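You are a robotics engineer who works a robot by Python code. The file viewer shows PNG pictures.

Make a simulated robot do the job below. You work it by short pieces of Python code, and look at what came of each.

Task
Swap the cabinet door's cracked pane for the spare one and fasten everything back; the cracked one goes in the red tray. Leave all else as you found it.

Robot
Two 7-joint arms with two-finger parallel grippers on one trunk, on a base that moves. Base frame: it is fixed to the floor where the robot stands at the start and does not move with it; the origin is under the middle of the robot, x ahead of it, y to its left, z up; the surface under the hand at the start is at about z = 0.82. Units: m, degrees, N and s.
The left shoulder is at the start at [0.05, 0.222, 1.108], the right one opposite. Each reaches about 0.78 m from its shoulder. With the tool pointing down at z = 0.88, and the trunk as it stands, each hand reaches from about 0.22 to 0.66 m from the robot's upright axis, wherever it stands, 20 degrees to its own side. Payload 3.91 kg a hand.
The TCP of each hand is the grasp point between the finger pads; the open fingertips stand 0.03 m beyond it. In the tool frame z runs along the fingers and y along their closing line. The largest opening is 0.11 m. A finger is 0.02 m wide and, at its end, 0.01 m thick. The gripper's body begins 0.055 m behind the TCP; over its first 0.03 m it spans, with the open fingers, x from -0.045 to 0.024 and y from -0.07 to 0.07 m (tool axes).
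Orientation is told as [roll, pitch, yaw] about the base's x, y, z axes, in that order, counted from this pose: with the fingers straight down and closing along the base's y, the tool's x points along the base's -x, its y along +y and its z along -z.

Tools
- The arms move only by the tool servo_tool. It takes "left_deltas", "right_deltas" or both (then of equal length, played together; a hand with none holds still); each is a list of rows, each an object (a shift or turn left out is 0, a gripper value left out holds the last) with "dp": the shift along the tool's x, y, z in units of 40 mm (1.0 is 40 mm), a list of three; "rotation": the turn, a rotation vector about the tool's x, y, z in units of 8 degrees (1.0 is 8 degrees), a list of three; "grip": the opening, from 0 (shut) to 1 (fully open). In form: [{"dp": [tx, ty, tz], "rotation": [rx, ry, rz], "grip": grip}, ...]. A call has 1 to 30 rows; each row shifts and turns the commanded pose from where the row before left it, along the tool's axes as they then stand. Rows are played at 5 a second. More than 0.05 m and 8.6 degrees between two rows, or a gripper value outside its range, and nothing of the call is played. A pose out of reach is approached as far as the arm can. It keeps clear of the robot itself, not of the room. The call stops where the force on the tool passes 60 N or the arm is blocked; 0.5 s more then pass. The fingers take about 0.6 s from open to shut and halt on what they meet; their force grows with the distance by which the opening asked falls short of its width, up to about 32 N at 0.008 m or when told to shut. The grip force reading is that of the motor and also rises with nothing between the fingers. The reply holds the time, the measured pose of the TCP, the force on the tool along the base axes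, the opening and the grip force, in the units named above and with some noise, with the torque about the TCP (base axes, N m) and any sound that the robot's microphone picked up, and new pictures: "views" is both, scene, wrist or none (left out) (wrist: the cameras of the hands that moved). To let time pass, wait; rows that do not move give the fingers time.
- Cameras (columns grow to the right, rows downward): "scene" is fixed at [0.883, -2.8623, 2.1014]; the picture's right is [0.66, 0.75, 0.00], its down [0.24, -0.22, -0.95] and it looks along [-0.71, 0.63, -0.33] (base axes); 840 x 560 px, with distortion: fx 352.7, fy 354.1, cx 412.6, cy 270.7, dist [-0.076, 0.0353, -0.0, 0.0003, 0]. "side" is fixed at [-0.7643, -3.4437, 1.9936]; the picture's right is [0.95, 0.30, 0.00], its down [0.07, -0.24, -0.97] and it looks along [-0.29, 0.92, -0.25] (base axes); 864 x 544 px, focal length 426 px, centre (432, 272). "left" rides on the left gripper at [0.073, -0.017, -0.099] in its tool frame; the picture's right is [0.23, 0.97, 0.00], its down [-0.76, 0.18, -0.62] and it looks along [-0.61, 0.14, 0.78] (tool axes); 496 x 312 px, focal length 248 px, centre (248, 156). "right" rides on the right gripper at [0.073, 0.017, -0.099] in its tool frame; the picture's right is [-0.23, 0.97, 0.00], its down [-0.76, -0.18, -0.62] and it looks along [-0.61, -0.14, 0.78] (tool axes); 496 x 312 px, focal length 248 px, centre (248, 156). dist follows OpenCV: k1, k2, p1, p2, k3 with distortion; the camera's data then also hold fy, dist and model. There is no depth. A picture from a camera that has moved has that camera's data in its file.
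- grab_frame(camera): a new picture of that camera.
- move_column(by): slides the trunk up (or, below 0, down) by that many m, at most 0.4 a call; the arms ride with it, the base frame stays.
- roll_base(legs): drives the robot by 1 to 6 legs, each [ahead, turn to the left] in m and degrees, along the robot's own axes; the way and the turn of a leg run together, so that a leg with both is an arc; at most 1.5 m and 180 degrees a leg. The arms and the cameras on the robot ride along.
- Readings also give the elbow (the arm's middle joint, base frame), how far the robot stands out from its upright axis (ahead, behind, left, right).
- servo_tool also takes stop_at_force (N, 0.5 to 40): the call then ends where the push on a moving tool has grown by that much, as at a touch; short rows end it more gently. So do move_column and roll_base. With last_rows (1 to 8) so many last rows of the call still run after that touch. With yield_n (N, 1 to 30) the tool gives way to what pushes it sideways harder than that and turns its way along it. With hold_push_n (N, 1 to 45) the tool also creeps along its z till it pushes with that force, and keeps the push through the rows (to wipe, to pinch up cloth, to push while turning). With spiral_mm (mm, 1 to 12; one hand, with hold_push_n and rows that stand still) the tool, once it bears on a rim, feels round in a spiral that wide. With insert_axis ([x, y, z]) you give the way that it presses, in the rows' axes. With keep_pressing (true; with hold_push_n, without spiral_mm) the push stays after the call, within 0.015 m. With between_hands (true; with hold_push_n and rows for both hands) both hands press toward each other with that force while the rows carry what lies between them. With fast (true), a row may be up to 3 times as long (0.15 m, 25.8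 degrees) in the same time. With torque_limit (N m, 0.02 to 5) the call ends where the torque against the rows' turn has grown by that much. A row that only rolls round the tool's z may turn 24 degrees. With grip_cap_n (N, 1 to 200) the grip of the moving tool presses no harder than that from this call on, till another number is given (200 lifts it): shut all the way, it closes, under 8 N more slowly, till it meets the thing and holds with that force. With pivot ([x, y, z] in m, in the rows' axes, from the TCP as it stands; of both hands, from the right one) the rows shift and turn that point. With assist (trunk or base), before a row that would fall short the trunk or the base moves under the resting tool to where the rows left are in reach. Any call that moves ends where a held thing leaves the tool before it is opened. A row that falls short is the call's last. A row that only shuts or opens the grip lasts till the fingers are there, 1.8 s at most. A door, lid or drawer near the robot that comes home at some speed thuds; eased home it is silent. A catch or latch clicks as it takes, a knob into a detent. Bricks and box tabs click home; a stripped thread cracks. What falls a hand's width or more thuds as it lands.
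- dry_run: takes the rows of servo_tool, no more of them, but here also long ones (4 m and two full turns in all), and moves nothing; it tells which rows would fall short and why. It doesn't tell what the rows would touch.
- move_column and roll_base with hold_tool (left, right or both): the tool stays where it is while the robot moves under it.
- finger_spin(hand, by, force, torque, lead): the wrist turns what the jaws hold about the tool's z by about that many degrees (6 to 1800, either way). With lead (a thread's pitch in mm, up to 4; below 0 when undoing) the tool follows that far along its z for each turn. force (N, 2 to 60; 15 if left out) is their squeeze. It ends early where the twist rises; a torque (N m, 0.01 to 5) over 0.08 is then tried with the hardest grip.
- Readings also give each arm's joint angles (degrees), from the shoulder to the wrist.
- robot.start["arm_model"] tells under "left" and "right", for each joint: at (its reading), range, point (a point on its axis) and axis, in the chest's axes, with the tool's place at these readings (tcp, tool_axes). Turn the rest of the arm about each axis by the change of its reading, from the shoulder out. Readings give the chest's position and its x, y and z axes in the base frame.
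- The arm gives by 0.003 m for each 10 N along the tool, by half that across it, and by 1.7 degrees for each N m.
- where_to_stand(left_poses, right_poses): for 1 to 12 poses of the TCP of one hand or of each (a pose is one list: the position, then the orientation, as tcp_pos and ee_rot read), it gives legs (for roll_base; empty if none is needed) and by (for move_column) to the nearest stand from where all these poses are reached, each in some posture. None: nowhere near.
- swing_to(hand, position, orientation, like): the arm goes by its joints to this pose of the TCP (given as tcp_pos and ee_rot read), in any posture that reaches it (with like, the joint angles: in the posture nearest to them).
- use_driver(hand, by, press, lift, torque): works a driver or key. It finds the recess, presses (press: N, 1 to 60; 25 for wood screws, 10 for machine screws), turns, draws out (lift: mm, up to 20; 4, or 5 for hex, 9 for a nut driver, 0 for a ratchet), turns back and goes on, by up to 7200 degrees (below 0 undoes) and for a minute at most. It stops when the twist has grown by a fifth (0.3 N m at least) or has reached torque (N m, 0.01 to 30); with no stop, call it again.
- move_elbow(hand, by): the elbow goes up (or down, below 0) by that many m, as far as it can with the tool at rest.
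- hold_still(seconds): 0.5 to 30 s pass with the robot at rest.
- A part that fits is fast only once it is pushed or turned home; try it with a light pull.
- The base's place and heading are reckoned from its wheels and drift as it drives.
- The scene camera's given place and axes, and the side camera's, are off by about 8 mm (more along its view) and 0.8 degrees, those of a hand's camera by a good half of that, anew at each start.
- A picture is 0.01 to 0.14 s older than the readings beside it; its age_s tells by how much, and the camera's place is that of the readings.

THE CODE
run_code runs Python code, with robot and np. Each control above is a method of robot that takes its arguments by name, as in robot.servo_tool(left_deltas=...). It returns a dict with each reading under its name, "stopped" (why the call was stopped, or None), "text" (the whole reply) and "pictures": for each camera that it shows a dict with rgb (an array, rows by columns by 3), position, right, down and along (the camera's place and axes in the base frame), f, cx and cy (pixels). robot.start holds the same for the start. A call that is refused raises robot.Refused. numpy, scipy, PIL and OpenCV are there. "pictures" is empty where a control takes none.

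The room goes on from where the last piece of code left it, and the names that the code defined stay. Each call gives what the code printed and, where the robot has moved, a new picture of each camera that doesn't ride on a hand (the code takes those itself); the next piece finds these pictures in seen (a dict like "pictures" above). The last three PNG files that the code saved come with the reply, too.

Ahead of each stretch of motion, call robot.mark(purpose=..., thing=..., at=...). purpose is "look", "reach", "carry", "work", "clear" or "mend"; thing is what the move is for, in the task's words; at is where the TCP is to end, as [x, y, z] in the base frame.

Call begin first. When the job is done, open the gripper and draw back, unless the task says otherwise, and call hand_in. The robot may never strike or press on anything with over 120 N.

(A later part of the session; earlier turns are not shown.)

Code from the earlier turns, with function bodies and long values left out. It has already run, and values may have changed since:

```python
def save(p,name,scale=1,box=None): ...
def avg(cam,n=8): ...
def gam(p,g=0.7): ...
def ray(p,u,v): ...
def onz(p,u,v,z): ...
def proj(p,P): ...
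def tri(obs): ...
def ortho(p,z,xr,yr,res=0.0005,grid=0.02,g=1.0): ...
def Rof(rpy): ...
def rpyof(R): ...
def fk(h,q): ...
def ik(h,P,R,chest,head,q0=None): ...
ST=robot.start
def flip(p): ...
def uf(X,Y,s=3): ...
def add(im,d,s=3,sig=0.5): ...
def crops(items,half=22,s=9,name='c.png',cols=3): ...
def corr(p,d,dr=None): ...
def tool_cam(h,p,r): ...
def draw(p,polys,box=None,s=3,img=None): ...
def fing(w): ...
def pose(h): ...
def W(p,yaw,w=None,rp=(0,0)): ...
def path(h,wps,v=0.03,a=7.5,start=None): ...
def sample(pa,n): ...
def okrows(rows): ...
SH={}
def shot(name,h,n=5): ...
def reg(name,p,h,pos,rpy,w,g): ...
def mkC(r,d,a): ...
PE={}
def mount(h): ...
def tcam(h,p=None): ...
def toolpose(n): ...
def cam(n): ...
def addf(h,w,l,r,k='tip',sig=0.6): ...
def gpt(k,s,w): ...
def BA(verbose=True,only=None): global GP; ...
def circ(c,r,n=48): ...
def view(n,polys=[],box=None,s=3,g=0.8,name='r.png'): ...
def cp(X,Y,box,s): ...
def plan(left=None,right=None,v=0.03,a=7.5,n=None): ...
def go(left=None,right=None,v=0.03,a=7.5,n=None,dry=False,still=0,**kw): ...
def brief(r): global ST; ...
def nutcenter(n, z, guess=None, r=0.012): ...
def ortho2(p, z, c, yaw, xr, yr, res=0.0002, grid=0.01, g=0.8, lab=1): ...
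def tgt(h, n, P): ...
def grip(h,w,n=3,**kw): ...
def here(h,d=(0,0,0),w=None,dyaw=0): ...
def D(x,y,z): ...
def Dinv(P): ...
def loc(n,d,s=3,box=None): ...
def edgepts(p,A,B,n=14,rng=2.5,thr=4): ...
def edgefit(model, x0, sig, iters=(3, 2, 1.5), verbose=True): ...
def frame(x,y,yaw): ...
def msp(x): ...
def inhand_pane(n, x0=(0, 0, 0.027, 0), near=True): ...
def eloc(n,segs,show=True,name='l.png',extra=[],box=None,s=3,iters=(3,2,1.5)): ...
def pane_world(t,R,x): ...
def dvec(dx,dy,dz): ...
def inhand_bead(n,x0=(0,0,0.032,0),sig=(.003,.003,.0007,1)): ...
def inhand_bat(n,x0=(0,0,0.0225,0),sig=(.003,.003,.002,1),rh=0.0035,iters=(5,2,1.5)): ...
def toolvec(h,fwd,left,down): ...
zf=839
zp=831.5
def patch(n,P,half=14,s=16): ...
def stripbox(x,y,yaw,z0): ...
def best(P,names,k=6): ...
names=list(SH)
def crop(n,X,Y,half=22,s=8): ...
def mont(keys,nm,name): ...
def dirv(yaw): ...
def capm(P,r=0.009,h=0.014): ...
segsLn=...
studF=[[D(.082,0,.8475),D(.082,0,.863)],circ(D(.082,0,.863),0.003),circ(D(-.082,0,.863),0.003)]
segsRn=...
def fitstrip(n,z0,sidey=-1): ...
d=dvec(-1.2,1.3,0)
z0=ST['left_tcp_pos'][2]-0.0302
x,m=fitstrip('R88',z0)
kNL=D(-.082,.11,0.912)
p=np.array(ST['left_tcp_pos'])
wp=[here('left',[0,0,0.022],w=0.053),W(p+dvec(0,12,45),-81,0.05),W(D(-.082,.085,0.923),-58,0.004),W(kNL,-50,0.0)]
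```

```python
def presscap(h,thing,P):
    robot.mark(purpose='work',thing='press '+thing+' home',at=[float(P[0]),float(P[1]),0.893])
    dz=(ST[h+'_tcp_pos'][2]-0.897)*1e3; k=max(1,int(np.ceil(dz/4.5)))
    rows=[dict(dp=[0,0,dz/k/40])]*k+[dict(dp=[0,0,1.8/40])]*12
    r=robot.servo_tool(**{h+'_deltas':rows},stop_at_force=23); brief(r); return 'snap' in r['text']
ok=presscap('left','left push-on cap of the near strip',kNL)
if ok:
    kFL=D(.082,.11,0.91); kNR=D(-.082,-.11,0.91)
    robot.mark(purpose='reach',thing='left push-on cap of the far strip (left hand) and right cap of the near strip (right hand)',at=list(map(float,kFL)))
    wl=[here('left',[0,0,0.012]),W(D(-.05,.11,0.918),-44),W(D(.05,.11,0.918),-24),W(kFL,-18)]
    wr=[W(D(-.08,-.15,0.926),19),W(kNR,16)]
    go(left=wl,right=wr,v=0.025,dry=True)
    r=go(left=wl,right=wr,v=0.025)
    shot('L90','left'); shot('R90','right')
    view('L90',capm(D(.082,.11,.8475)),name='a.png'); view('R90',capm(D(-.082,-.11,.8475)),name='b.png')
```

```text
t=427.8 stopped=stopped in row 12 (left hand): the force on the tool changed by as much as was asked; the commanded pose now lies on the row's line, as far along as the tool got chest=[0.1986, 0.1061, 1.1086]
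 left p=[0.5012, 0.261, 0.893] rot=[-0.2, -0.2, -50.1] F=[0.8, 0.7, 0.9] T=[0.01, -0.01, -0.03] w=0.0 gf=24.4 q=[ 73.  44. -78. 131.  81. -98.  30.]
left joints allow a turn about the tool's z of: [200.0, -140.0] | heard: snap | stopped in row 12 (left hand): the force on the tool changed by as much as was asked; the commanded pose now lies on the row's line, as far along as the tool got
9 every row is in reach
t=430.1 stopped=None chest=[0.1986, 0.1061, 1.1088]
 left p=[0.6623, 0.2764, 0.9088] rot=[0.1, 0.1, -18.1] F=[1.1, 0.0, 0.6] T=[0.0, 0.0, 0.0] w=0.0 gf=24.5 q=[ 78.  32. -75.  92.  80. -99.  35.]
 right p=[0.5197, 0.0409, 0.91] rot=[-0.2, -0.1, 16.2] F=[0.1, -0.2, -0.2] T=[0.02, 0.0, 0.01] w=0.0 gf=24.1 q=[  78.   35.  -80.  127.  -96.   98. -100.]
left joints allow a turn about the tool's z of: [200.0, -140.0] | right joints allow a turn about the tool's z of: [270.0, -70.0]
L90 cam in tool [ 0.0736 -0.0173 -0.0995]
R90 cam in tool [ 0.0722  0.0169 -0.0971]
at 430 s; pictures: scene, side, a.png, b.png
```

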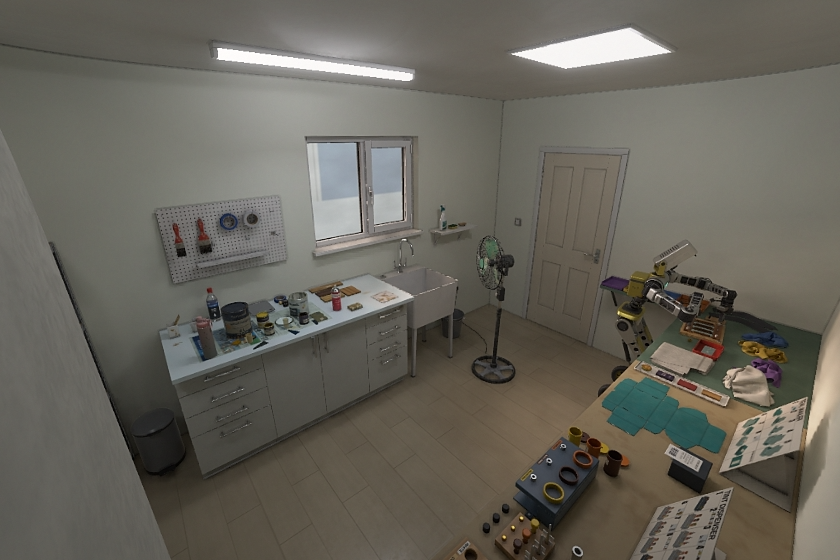

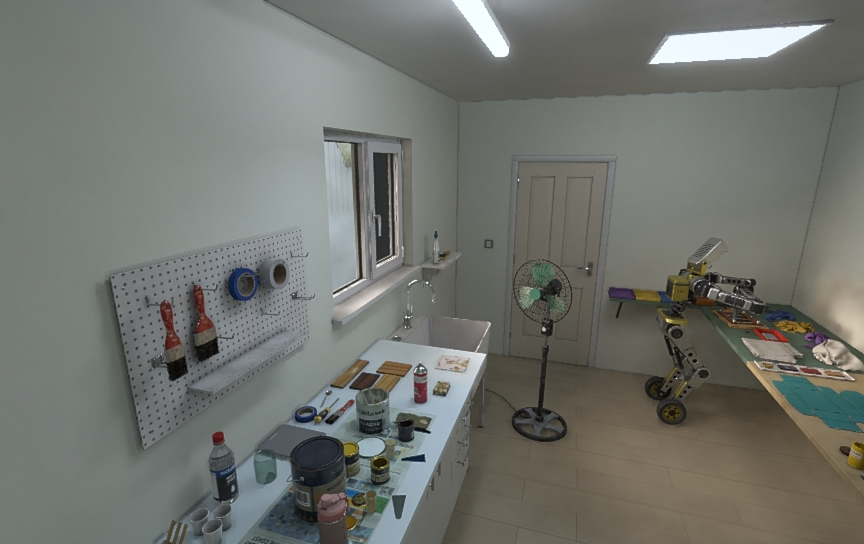

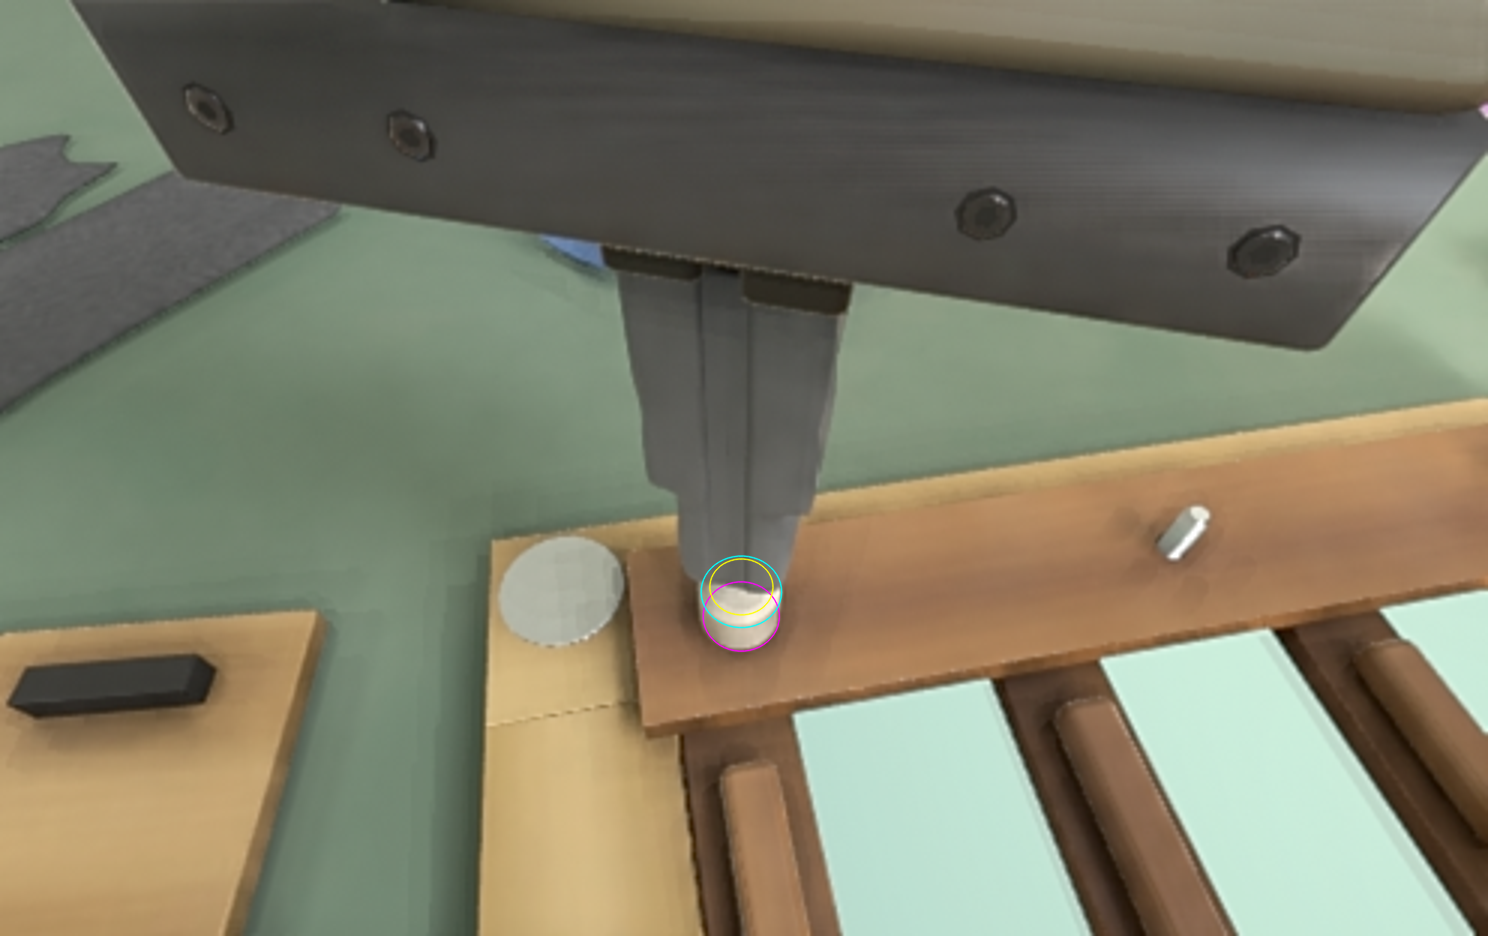

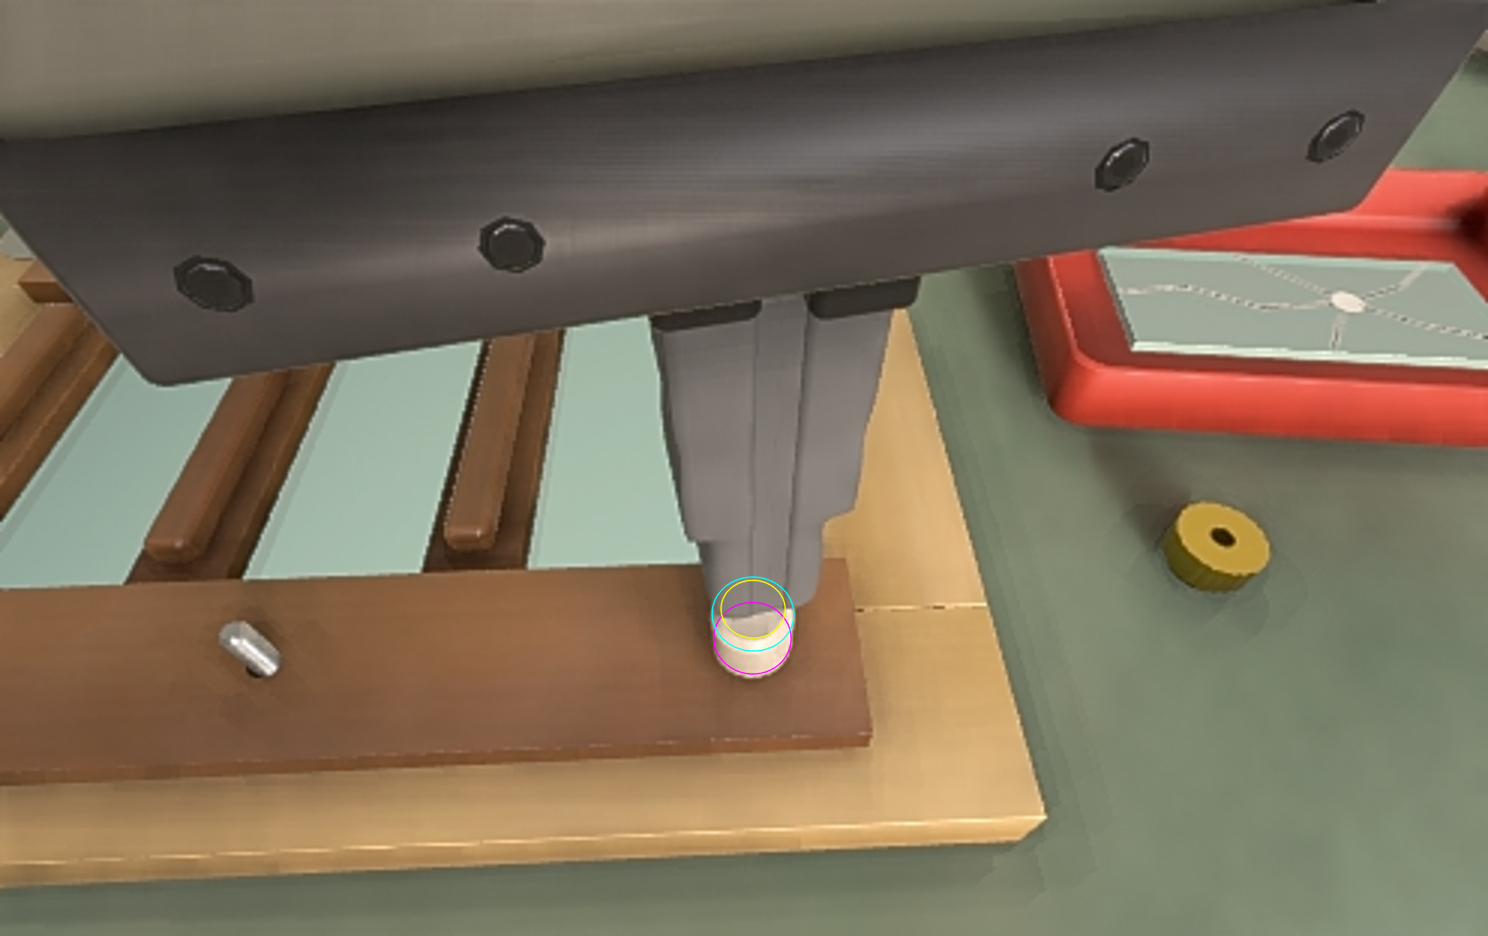

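```python
nf=[onz(cam(n),uf(X,Y),0.833) for n,X,Y in(('R90',1223,537),('R87',888,618),('R82',1298,442))]; print(np.round(nf,4))
ok1=presscap('right','right push-on cap of the near strip',kNR)
ok2=presscap('left','left push-on cap of the far strip',kFL)
if ok1 and ok2:
    NF=np.mean(nf,0); NF[2]=0.872; NN=np.array([0.499,0.421,0.872])
    robot.mark(purpose='reach',thing='far thumb nut (right hand) and near thumb nut (left hand)',at=list(map(float,NF)))
    wl=[here('left',[0,0,0.014],w=0.0),W([0.64,0.297,0.92],-12,0.01),W([0.52,0.403,0.905],15,0.04),W(NN,20,0.04)]
    wr=[here('right',[0,0,0.014],w=0.0),W([0.53,0.015,0.915],17,0.01),W([0.561,-0.07,0.9],23,0.04),W(NF,25,0.04)]
    go(left=wl,right=wr,v=0.025,dry=True)
    r=go(left=wl,right=wr,v=0.025)
    shot('L91','left'); shot('R91','right')
    view('L91',[circ([*NN[:2],0.833],0.012)],name='a.png'); view('R91',[circ([*NF[:2],0.833],0.012)],name='b.png')
```

```text
Traceback (most recent call last):
  File "code99", line 1, in <module>
    nf=[onz(cam(n),uf(X,Y),0.833) for n,X,Y in(('R90',1223,537),('R87',888,618),('R82',1298,442))]; print(np.round(nf,4))
        ~~~^^^^^^^^^^^^^^^^^^^^^^
TypeError: onz() missing 1 required positional argument: 'z'
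at 430 s; pictures: none, as the robot has not moved
```

```python
nf=[onz(cam(n),*uf(X,Y),0.833) for n,X,Y in(('R90',1223,537),('R87',888,618),('R82',1298,442))]; print(np.round(nf,4))
NF=np.mean(nf,0); NF[2]=0.872; NN=np.array([0.499,0.421,0.872])
assert np.linalg.norm(NF[:2]-[0.566,-0.087])<0.005
ok1=presscap('right','right push-on cap of the near strip',kNR)
ok2=presscap('left','left push-on cap of the far strip',kFL)
if ok1 and ok2:
    robot.mark(purpose='reach',thing='far thumb nut (right hand) and near thumb nut (left hand)',at=list(map(float,NF)))
    wl=[here('left',[0,0,0.014],w=0.0),W([0.64,0.297,0.92],-12,0.01),W([0.52,0.403,0.905],15,0.04),W(NN,20,0.04)]
    wr=[here('right',[0,0,0.014],w=0.0),W([0.53,0.015,0.915],17,0.01),W([0.561,-0.07,0.9],23,0.04),W(NF,25,0.04)]
    go(left=wl,right=wr,v=0.025,dry=True)
    r=go(left=wl,right=wr,v=0.025)
    shot('L91','left'); shot('R91','right')
    view('L91',[circ([*NN[:2],0.833],0.012)],name='a.png'); view('R91',[circ([*NF[:2],0.833],0.012)],name='b.png')
```

```text
[[ 0.566  -0.0882  0.833 ]
 [ 0.5678 -0.0882  0.833 ]
 [ 0.566  -0.0885  0.833 ]]
t=432.9 stopped=stopped in row 12 (right hand): the force on the tool changed by as much as was asked; the commanded pose now lies on the row's line, as far along as the tool got chest=[0.1985, 0.1061, 1.1085]
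 right p=[0.5217, 0.042, 0.8941] rot=[-0.2, -0.2, 16.2] F=[0.6, 0.3, 2.3] T=[-0.01, -0.02, -0.01] w=0.0 gf=24.3 q=[  77.   35.  -82.  127.  -99.   97. -101.]
right joints allow a turn about the tool's z of: [270.0, -70.0] | heard: snap | stopped in row 12 (right hand): the force on the tool changed by as much as was asked; the commanded pose now lies on the row's line, as far along as the tool got
t=436.1 stopped=stopped in row 13 (left hand): the force on the tool changed by as much as was asked; the commanded pose now lies on the row's line, as far along as the tool got chest=[0.1983, 0.106, 1.1086]
 left p=[0.6626, 0.2764, 0.8944] rot=[0.1, 0.0, -18.1] F=[0.7, -0.7, 1.9] T=[-0.02, -0.05, 0.0] w=0.0 gf=24.5 q=[ 76.  32. -76.  92.  78. -97.  35.]
 right p=[0.5185, 0.0415, 0.8936] rot=[-0.1, 0.0, 16.3] F=[-1.8, -0.5, 3.4] T=[0.0, 0.07, 0.0] w=0.0 gf=24.2 q=[  77.   35.  -82.  127.  -99.   97. -101.]
left joints allow a turn about the tool's z of: [200.0, -140.0] | heard: snap | stopped in row 13 (left hand): the force on the tool changed by as much as was asked; the commanded pose now lies on the row's line, as far along as the tool got
12 every row is in reach
t=439.0 stopped=None chest=[0.1986, 0.1061, 1.1088]
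 left p=[0.4992, 0.4213, 0.8691] rot=[0.0, 0.1, 19.9] F=[0.3, -0.2, 0.6] T=[0.0, 0.01, 0.0] w=0.0398 gf=0.0 q=[ 61.  76. -70. 129.  80. -89.  68.]
 right p=[0.5692, -0.087, 0.8723] rot=[-0.1, -0.4, 24.8] F=[0.2, 0.6, -0.8] T=[0.01, -0.02, -0.01] w=0.0402 gf=0.1 q=[  72.   60.  -80.  125. -101.   90. -137.]
left joints allow a turn about the tool's z of: [240.0, -100.0] | right joints allow a turn about the tool's z of: [310.0, -30.0]
L91 cam in tool [ 0.0745 -0.0179 -0.1012]
R91 cam in tool [ 0.072   0.0154 -0.0967]
at 439 s; pictures: scene, side, a.png, b.png
```

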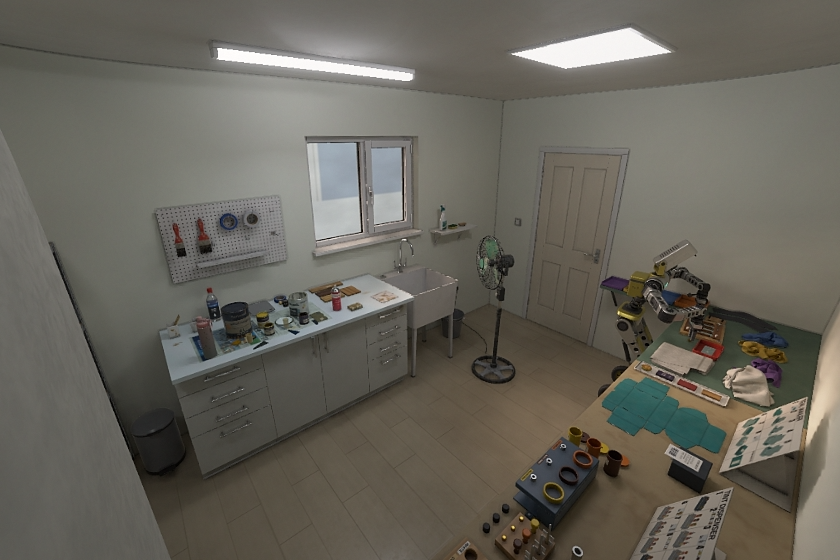

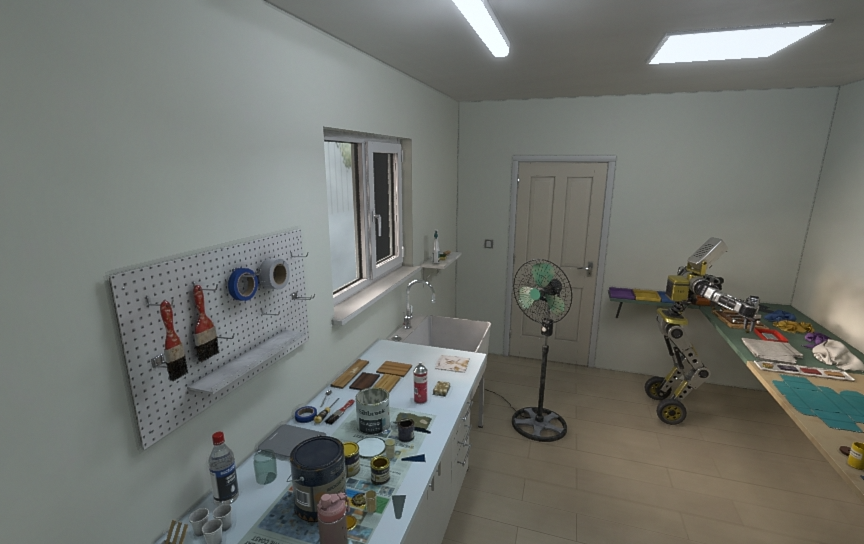

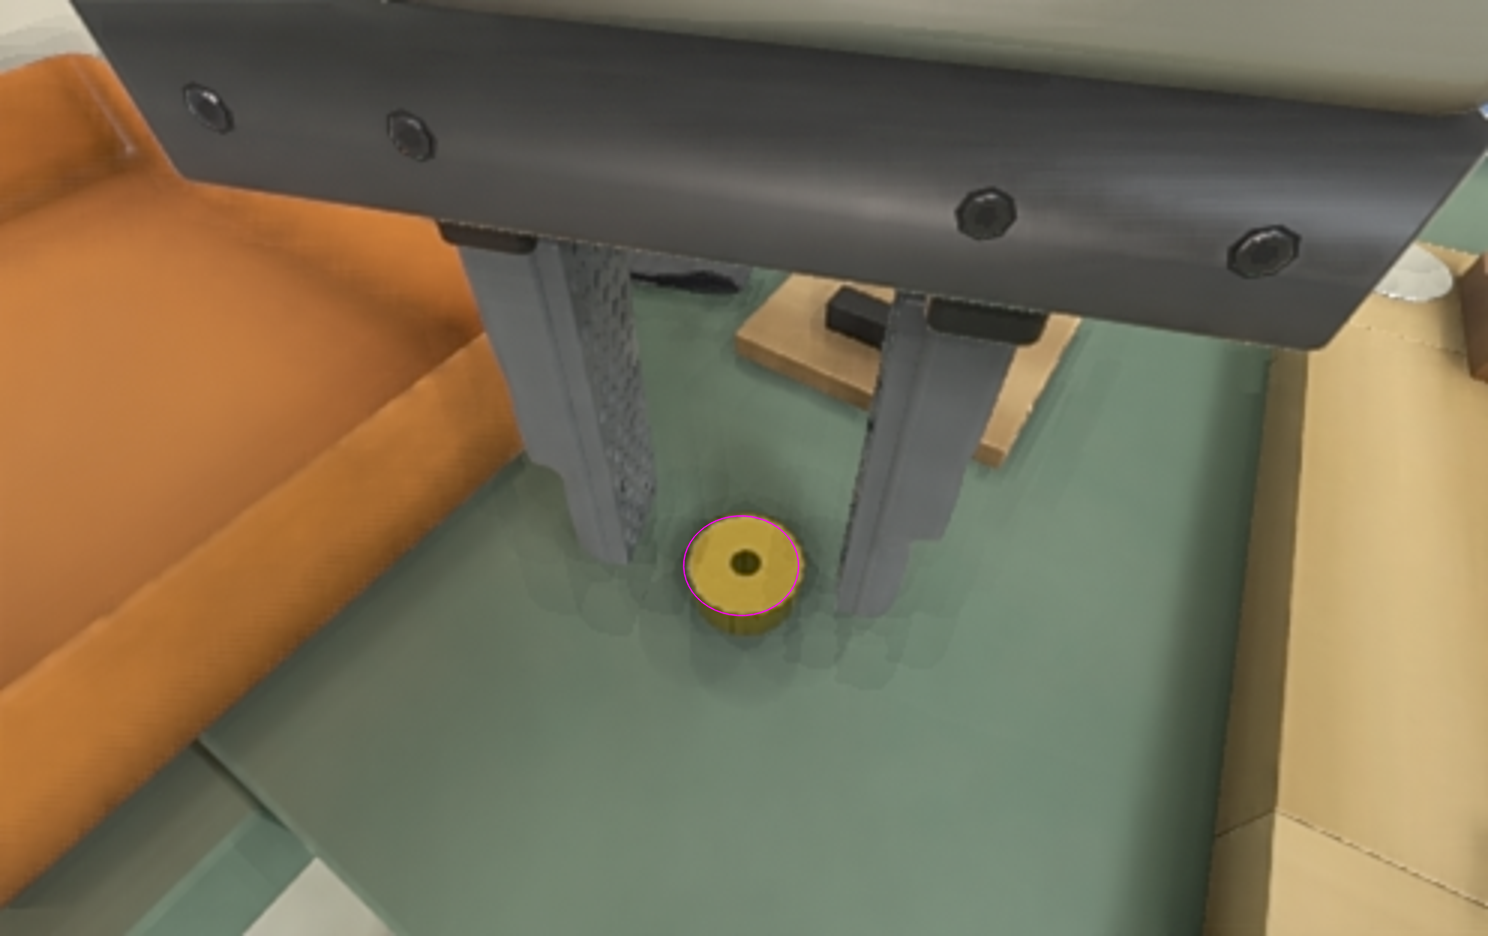

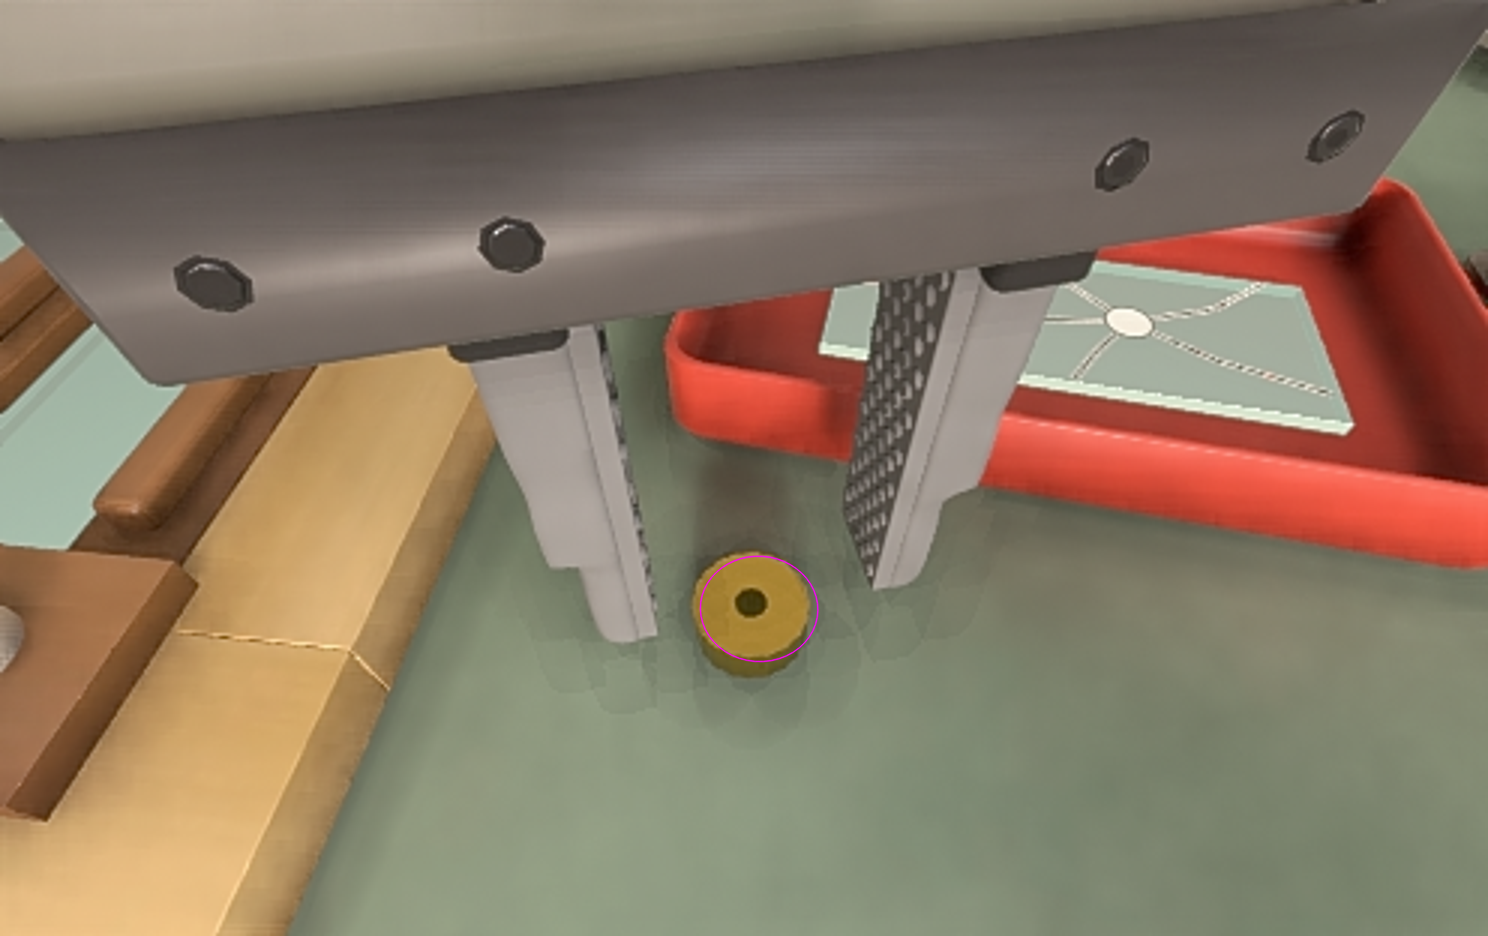

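```python
def inhand_nut(n,x0,sig=(.003,.003,.0012),R=0.012,rh=0.00325,iters=(4,2,1.5),outer=True,arc=None):
    h=SH[n]['hand']; c=tcam(h,SH[n])
    def m(x):
        F=lambda u,v,dz=0: np.array([-(x[0]+u),x[1]+v,x[2]+dz]); o=[]
        k=np.linspace(0,2*np.pi,13); o+=[(c,F(rh*np.cos(k[i]),rh*np.sin(k[i])),F(rh*np.cos(k[i+1]),rh*np.sin(k[i+1]))) for i in range(12)]
        k=np.radians(np.arange(-60,61,10)); o+=[(c,F(R*np.cos(k[i]),R*np.sin(k[i])),F(R*np.cos(k[i+1]),R*np.sin(k[i+1]))) for i in range(12)]
        k=k+np.pi; o+=[(c,F(R*np.cos(k[i]),R*np.sin(k[i])),F(R*np.cos(k[i+1]),R*np.sin(k[i+1]))) for i in range(12)]
        return o
    x=edgefit(m,list(x0),np.array(sig),iters=iters,verbose=False); print(n,'nut in hand: fwd,left,depth mm',np.round(x*1e3,2))
    return x,draw(c,[[A,B] for _,A,B in m(x)],(200,140,300,240),7)
xr,ir=inhand_nut('R91',(-0.001,0.001,0.0393),sig=(.003,.003,.00003)); xl,il=inhand_nut('L91',(0,0,0.0365),sig=(.003,.003,.00003))
save(np.hstack([il,ir]),'a.png')
print({n:(np.round(SH[n]['tool'][0],4).tolist(),round(SH[n]['w'],4)) for n in names[:names.index('R18')]})
```

```text
R91 nut in hand: fwd,left,depth mm [-2.    1.45 39.3 ]
L91 nut in hand: fwd,left,depth mm [ 0.36 -1.06 36.51]
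{'R3': ([0.6467, 0.1277, 0.949], 0.0751), 'R4': ([0.6782, 0.1633, 0.9201], 0.0441), 'L4': ([0.5912, 0.4114, 0.9688], 0.1099), 'L0': ([0.4155, 0.2729, 0.9686], 0.11), 'R0': ([0.3985, -0.0682, 0.9785], 0.11), 'R1': ([0.517, 0.2627, 0.9789], 0.11), 'L2': ([0.5912, 0.4114, 0.9688], 0.11), 'R2': ([0.5994, 0.0686, 0.9795], 0.11), 'R5': ([0.6735, 0.1645, 0.8831], 0.0358), 'R6': ([0.6749, 0.1658, 0.8821], 0.036), 'R7': ([0.674, 0.1671, 0.8853], 0.0372), 'R8': ([0.6757, 0.1678, 0.8915], 0.0231), 'L9': ([0.5495, 0.2908, 0.954], 0.0747), 'R9': ([0.5648, -0.089, 0.8693], 0.0228), 'R10': ([0.5661, -0.0866, 0.8522], 0.0376), 'L11': ([0.5102, 0.1508, 0.9147], 0.0422), 'R11': ([0.6217, -0.0614, 0.9361], 0.0597), 'L12': ([0.509, 0.1495, 0.8821], 0.0346), 'L13': ([0.5106, 0.1508, 0.8854], 0.0361), 'L14': ([0.5102, 0.1512, 0.8906], 0.023), 'L15': ([0.4985, 0.4194, 0.865], 0.0229), 'R15': ([0.6721, 0.1686, 0.9057], 0.0563), 'L16': ([0.4983, 0.4207, 0.8521], 0.0381), 'R17': ([0.6746, 0.1666, 0.8764], 0.0563), 'L17': ([0.506, 0.3688, 0.9271], 0.0561)}
at 439 s; pictures: a.png
```

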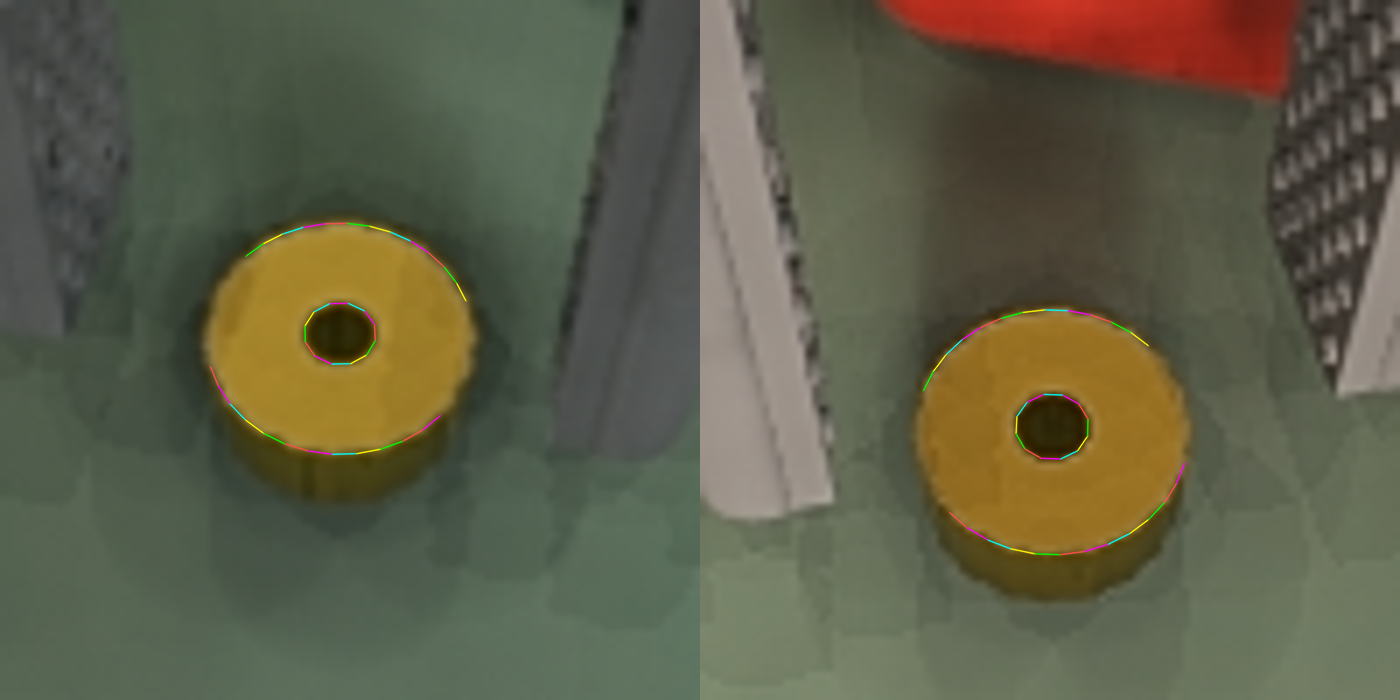

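```python
ims=[]
for n in('R7','R8','R10','L13','L14','L16'):
    x,im=inhand_nut(n,(0,0,0.019),sig=(.003,.003,.00003)); ims.append(im[::2,::2])
    x,im=inhand_nut(n,(0,0,0.019),sig=(.003,.003,.004))
for n,z in(('R91',.0393),('L91',.0365)): inhand_nut(n,(0,0,z),sig=(.003,.003,.004))
save(np.vstack([np.hstack(ims[:3]),np.hstack(ims[3:])]),'a.png')
```

```text
R7 nut in hand: fwd,left,depth mm [-0.11  0.03 19.52]
R7 nut in hand: fwd,left,depth mm [-0.06  0.01 19.6 ]
R8 nut in hand: fwd,left,depth mm [ 1.54 -0.1  20.1 ]
R8 nut in hand: fwd,left,depth mm [ 1.58 -0.11 20.16]
R10 nut in hand: fwd,left,depth mm [ 1.61  0.03 20.11]
R10 nut in hand: fwd,left,depth mm [ 1.63  0.02 20.15]
L13 nut in hand: fwd,left,depth mm [ 1.25 -0.04 20.26]
L13 nut in hand: fwd,left,depth mm [ 1.28 -0.03 20.3 ]
L14 nut in hand: fwd,left,depth mm [ 0.79  0.04 19.01]
L14 nut in hand: fwd,left,depth mm [ 0.95  0.07 19.26]
L16 nut in hand: fwd,left,depth mm [ 1.4   0.52 19.  ]
L16 nut in hand: fwd,left,depth mm [ 1.36  0.51 18.93]
R91 nut in hand: fwd,left,depth mm [-2.01  1.45 39.29]
L91 nut in hand: fwd,left,depth mm [ 0.55 -1.02 36.85]
at 439 s; pictures: a.png
```

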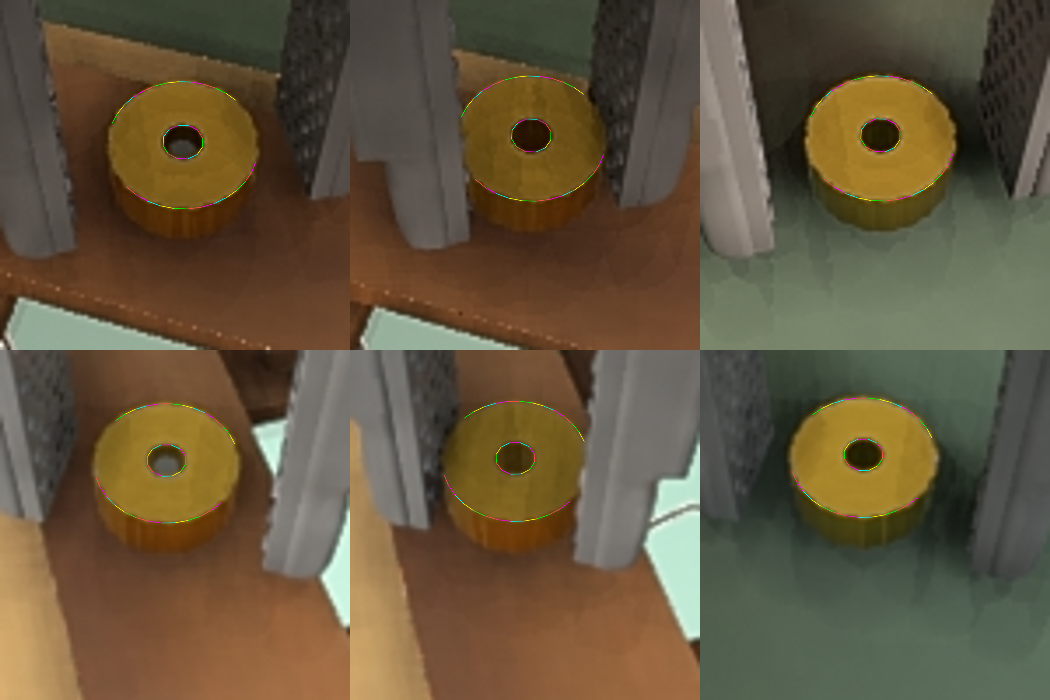

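```python
robot.mark(purpose='reach',thing='far thumb nut (right hand) and near thumb nut (left hand)',at=[0.567,-0.087,0.853])
dr=toolvec('right',-2.0,1.45,0); dl=toolvec('left',0.4,-1.05,0)
pr=np.array(ST['right_tcp_pos']); pl=np.array(ST['left_tcp_pos'])
r=go(left=[W(pl+dl+[0,0,-0.006],20,0.036),W(pl+dl+[0,0,-0.0163],20,0.033)],right=[W(pr+dr+[0,0,-0.007],25,0.036),W(pr+dr+[0,0,-0.019],25,0.033)],v=0.006)
shot('L92','left'); shot('R92','right')
xr,ir=inhand_nut('R92',(0,0,0.0205),sig=(.003,.003,.004)); xl,il=inhand_nut('L92',(0,0,0.0205),sig=(.003,.003,.004))
save(np.hstack([il,ir]),'a.png')
```

```text
t=440.6 stopped=None chest=[0.1986, 0.1061, 1.1088]
 left p=[0.5001, 0.4211, 0.8543] rot=[0.1, 0.2, 20.3] F=[-0.7, 0.0, 0.2] T=[-0.03, 0.01, -0.01] w=0.034 gf=0.1 q=[ 59.  75. -71. 128.  77. -86.  68.]
 right p=[0.5669, -0.0875, 0.8531] rot=[0.2, 0.2, 24.9] F=[-0.2, 0.6, -0.4] T=[0.01, 0.03, 0.01] w=0.0331 gf=0.0 q=[  70.   60.  -81.  124. -103.   89. -137.]
left joints allow a turn about the tool's z of: [240.0, -100.0] | right joints allow a turn about the tool's z of: [310.0, -30.0]
L92 cam in tool [ 0.074  -0.0191 -0.0986]
R92 cam in tool [ 0.0733  0.0161 -0.0986]
R92 nut in hand: fwd,left,depth mm [ 0.29  0.03 20.32]
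L92 nut in hand: fwd,left,depth mm [-0.22  1.07 19.84]
at 441 s; pictures: scene, side, a.png
```

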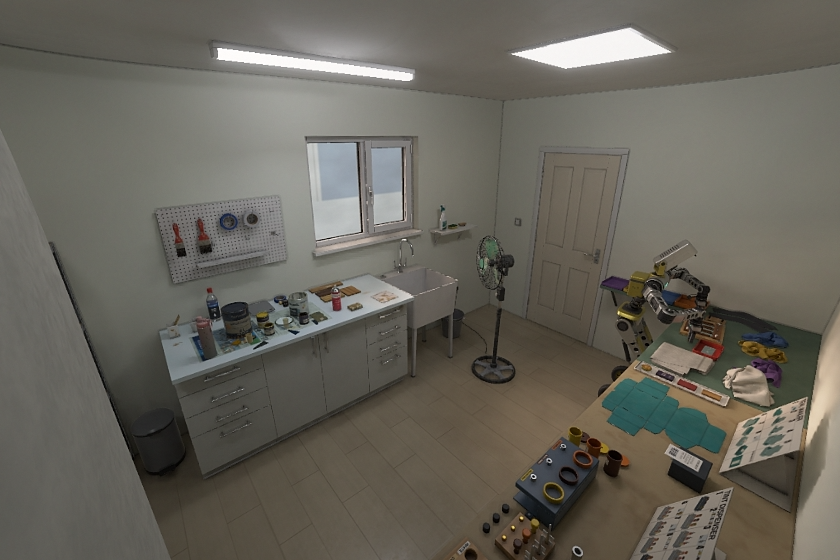

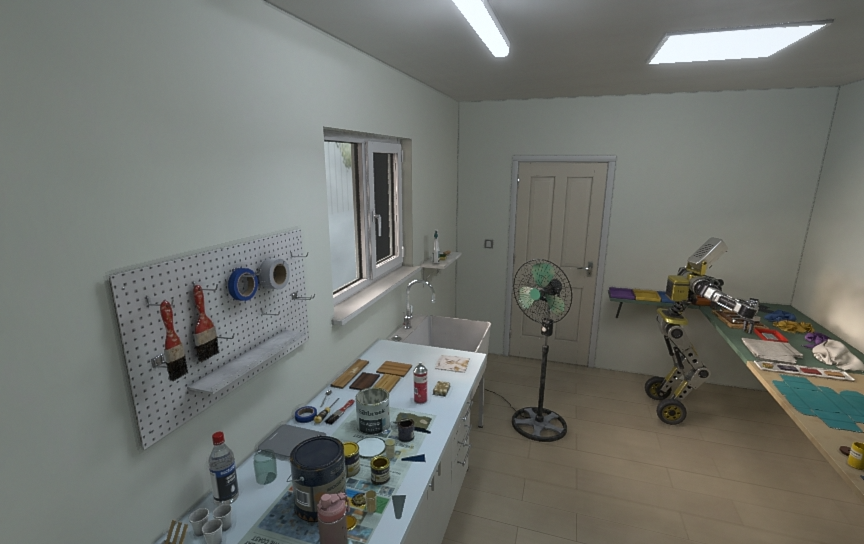

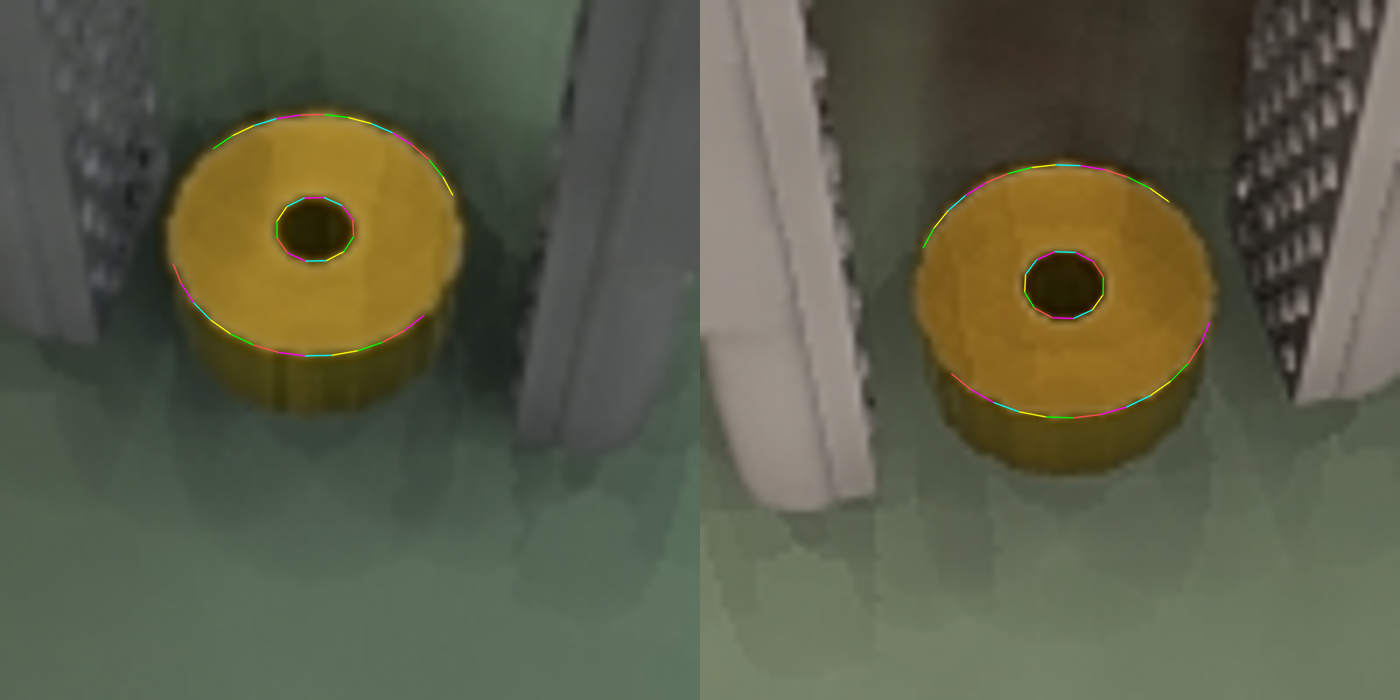

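```python
rows=[dict(grip=0.025/0.11),dict(grip=0.0),dict(dp=[0,0,0])]
r=robot.servo_tool(left_deltas=rows,right_deltas=rows); brief(r)
if min(ST['left_grasp_force'],ST['right_grasp_force'])>25 and min(ST['left_gripper_width'],ST['right_gripper_width'])>0.021:
    T=D(.082,0,0.905)
    robot.mark(purpose='carry',thing='far thumb nut onto the far stud',at=list(map(float,T)))
    pr=np.array(ST['right_tcp_pos']); pl=np.array(ST['left_tcp_pos'])
    wr=[W(pr+[0,0,0.03],25),W(pr+[0.012,0.03,0.068],26),W(T+[-0.015,-0.035,0.018],29),W(T,30)]
    wl=[W(pl+[0,0,0.03],20),W([0.502,0.37,0.92],28)]
    go(left=wl,right=wr,v=0.028,dry=True)
    r=go(left=wl,right=wr,v=0.028)
    shot('R93','right'); shot('L93','left')
    xr,ir=inhand_nut('R93',(0,0,0.0205),sig=(.003,.003,.004)); xl,il=inhand_nut('L93',(0,0,0.0205),sig=(.003,.003,.004))
    view('R93',studF+stripbox(.082,0,0,0.8395),name='a.png')
```

```text
t=441.8 stopped=None chest=[0.1986, 0.1061, 1.1088]
 left p=[0.5001, 0.4211, 0.8542] rot=[0.1, 0.2, 20.3] F=[-0.2, 0.5, -0.3] T=[-0.01, -0.04, -0.02] w=0.0225 gf=31.9 q=[ 59.  75. -71. 128.  77. -86.  68.]
 right p=[0.5669, -0.0875, 0.8532] rot=[0.2, 0.2, 24.9] F=[0.0, 0.2, 0.4] T=[-0.02, 0.01, -0.03] w=0.0223 gf=32.1 q=[  70.   60.  -81.  124. -103.   89. -137.]
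left joints allow a turn about the tool's z of: [240.0, -100.0] | right joints allow a turn about the tool's z of: [310.0, -30.0]
13 every row is in reach
t=444.9 stopped=None chest=[0.1996, 0.1056, 1.1075]
 left p=[0.5016, 0.3677, 0.92] rot=[-0.3, -0.4, 28.0] F=[-0.3, -0.5, -0.4] T=[0.01, 0.03, 0.02] w=0.0225 gf=31.9 q=[ 72.  66. -69. 133.  87. -98.  88.]
 right p=[0.6721, 0.1654, 0.9047] rot=[-0.1, -0.3, 30.3] F=[-0.8, 0.4, -0.9] T=[-0.02, 0.01, 0.01] w=0.0223 gf=32.5 q=[  83.    6.  -82.   74.  -99.   95. -139.]
left joints allow a turn about the tool's z of: [260.0, -80.0] | right joints allow a turn about the tool's z of: [320.0, -30.0]
R93 cam in tool [ 0.0722  0.0169 -0.0977]
L93 cam in tool [ 0.074  -0.0165 -0.1004]
R93 nut in hand: fwd,left,depth mm [ 0.17  0.11 20.14]
L93 nut in hand: fwd,left,depth mm [ 0.22  0.04 20.41]
at 445 s; pictures: scene, side, a.png
```

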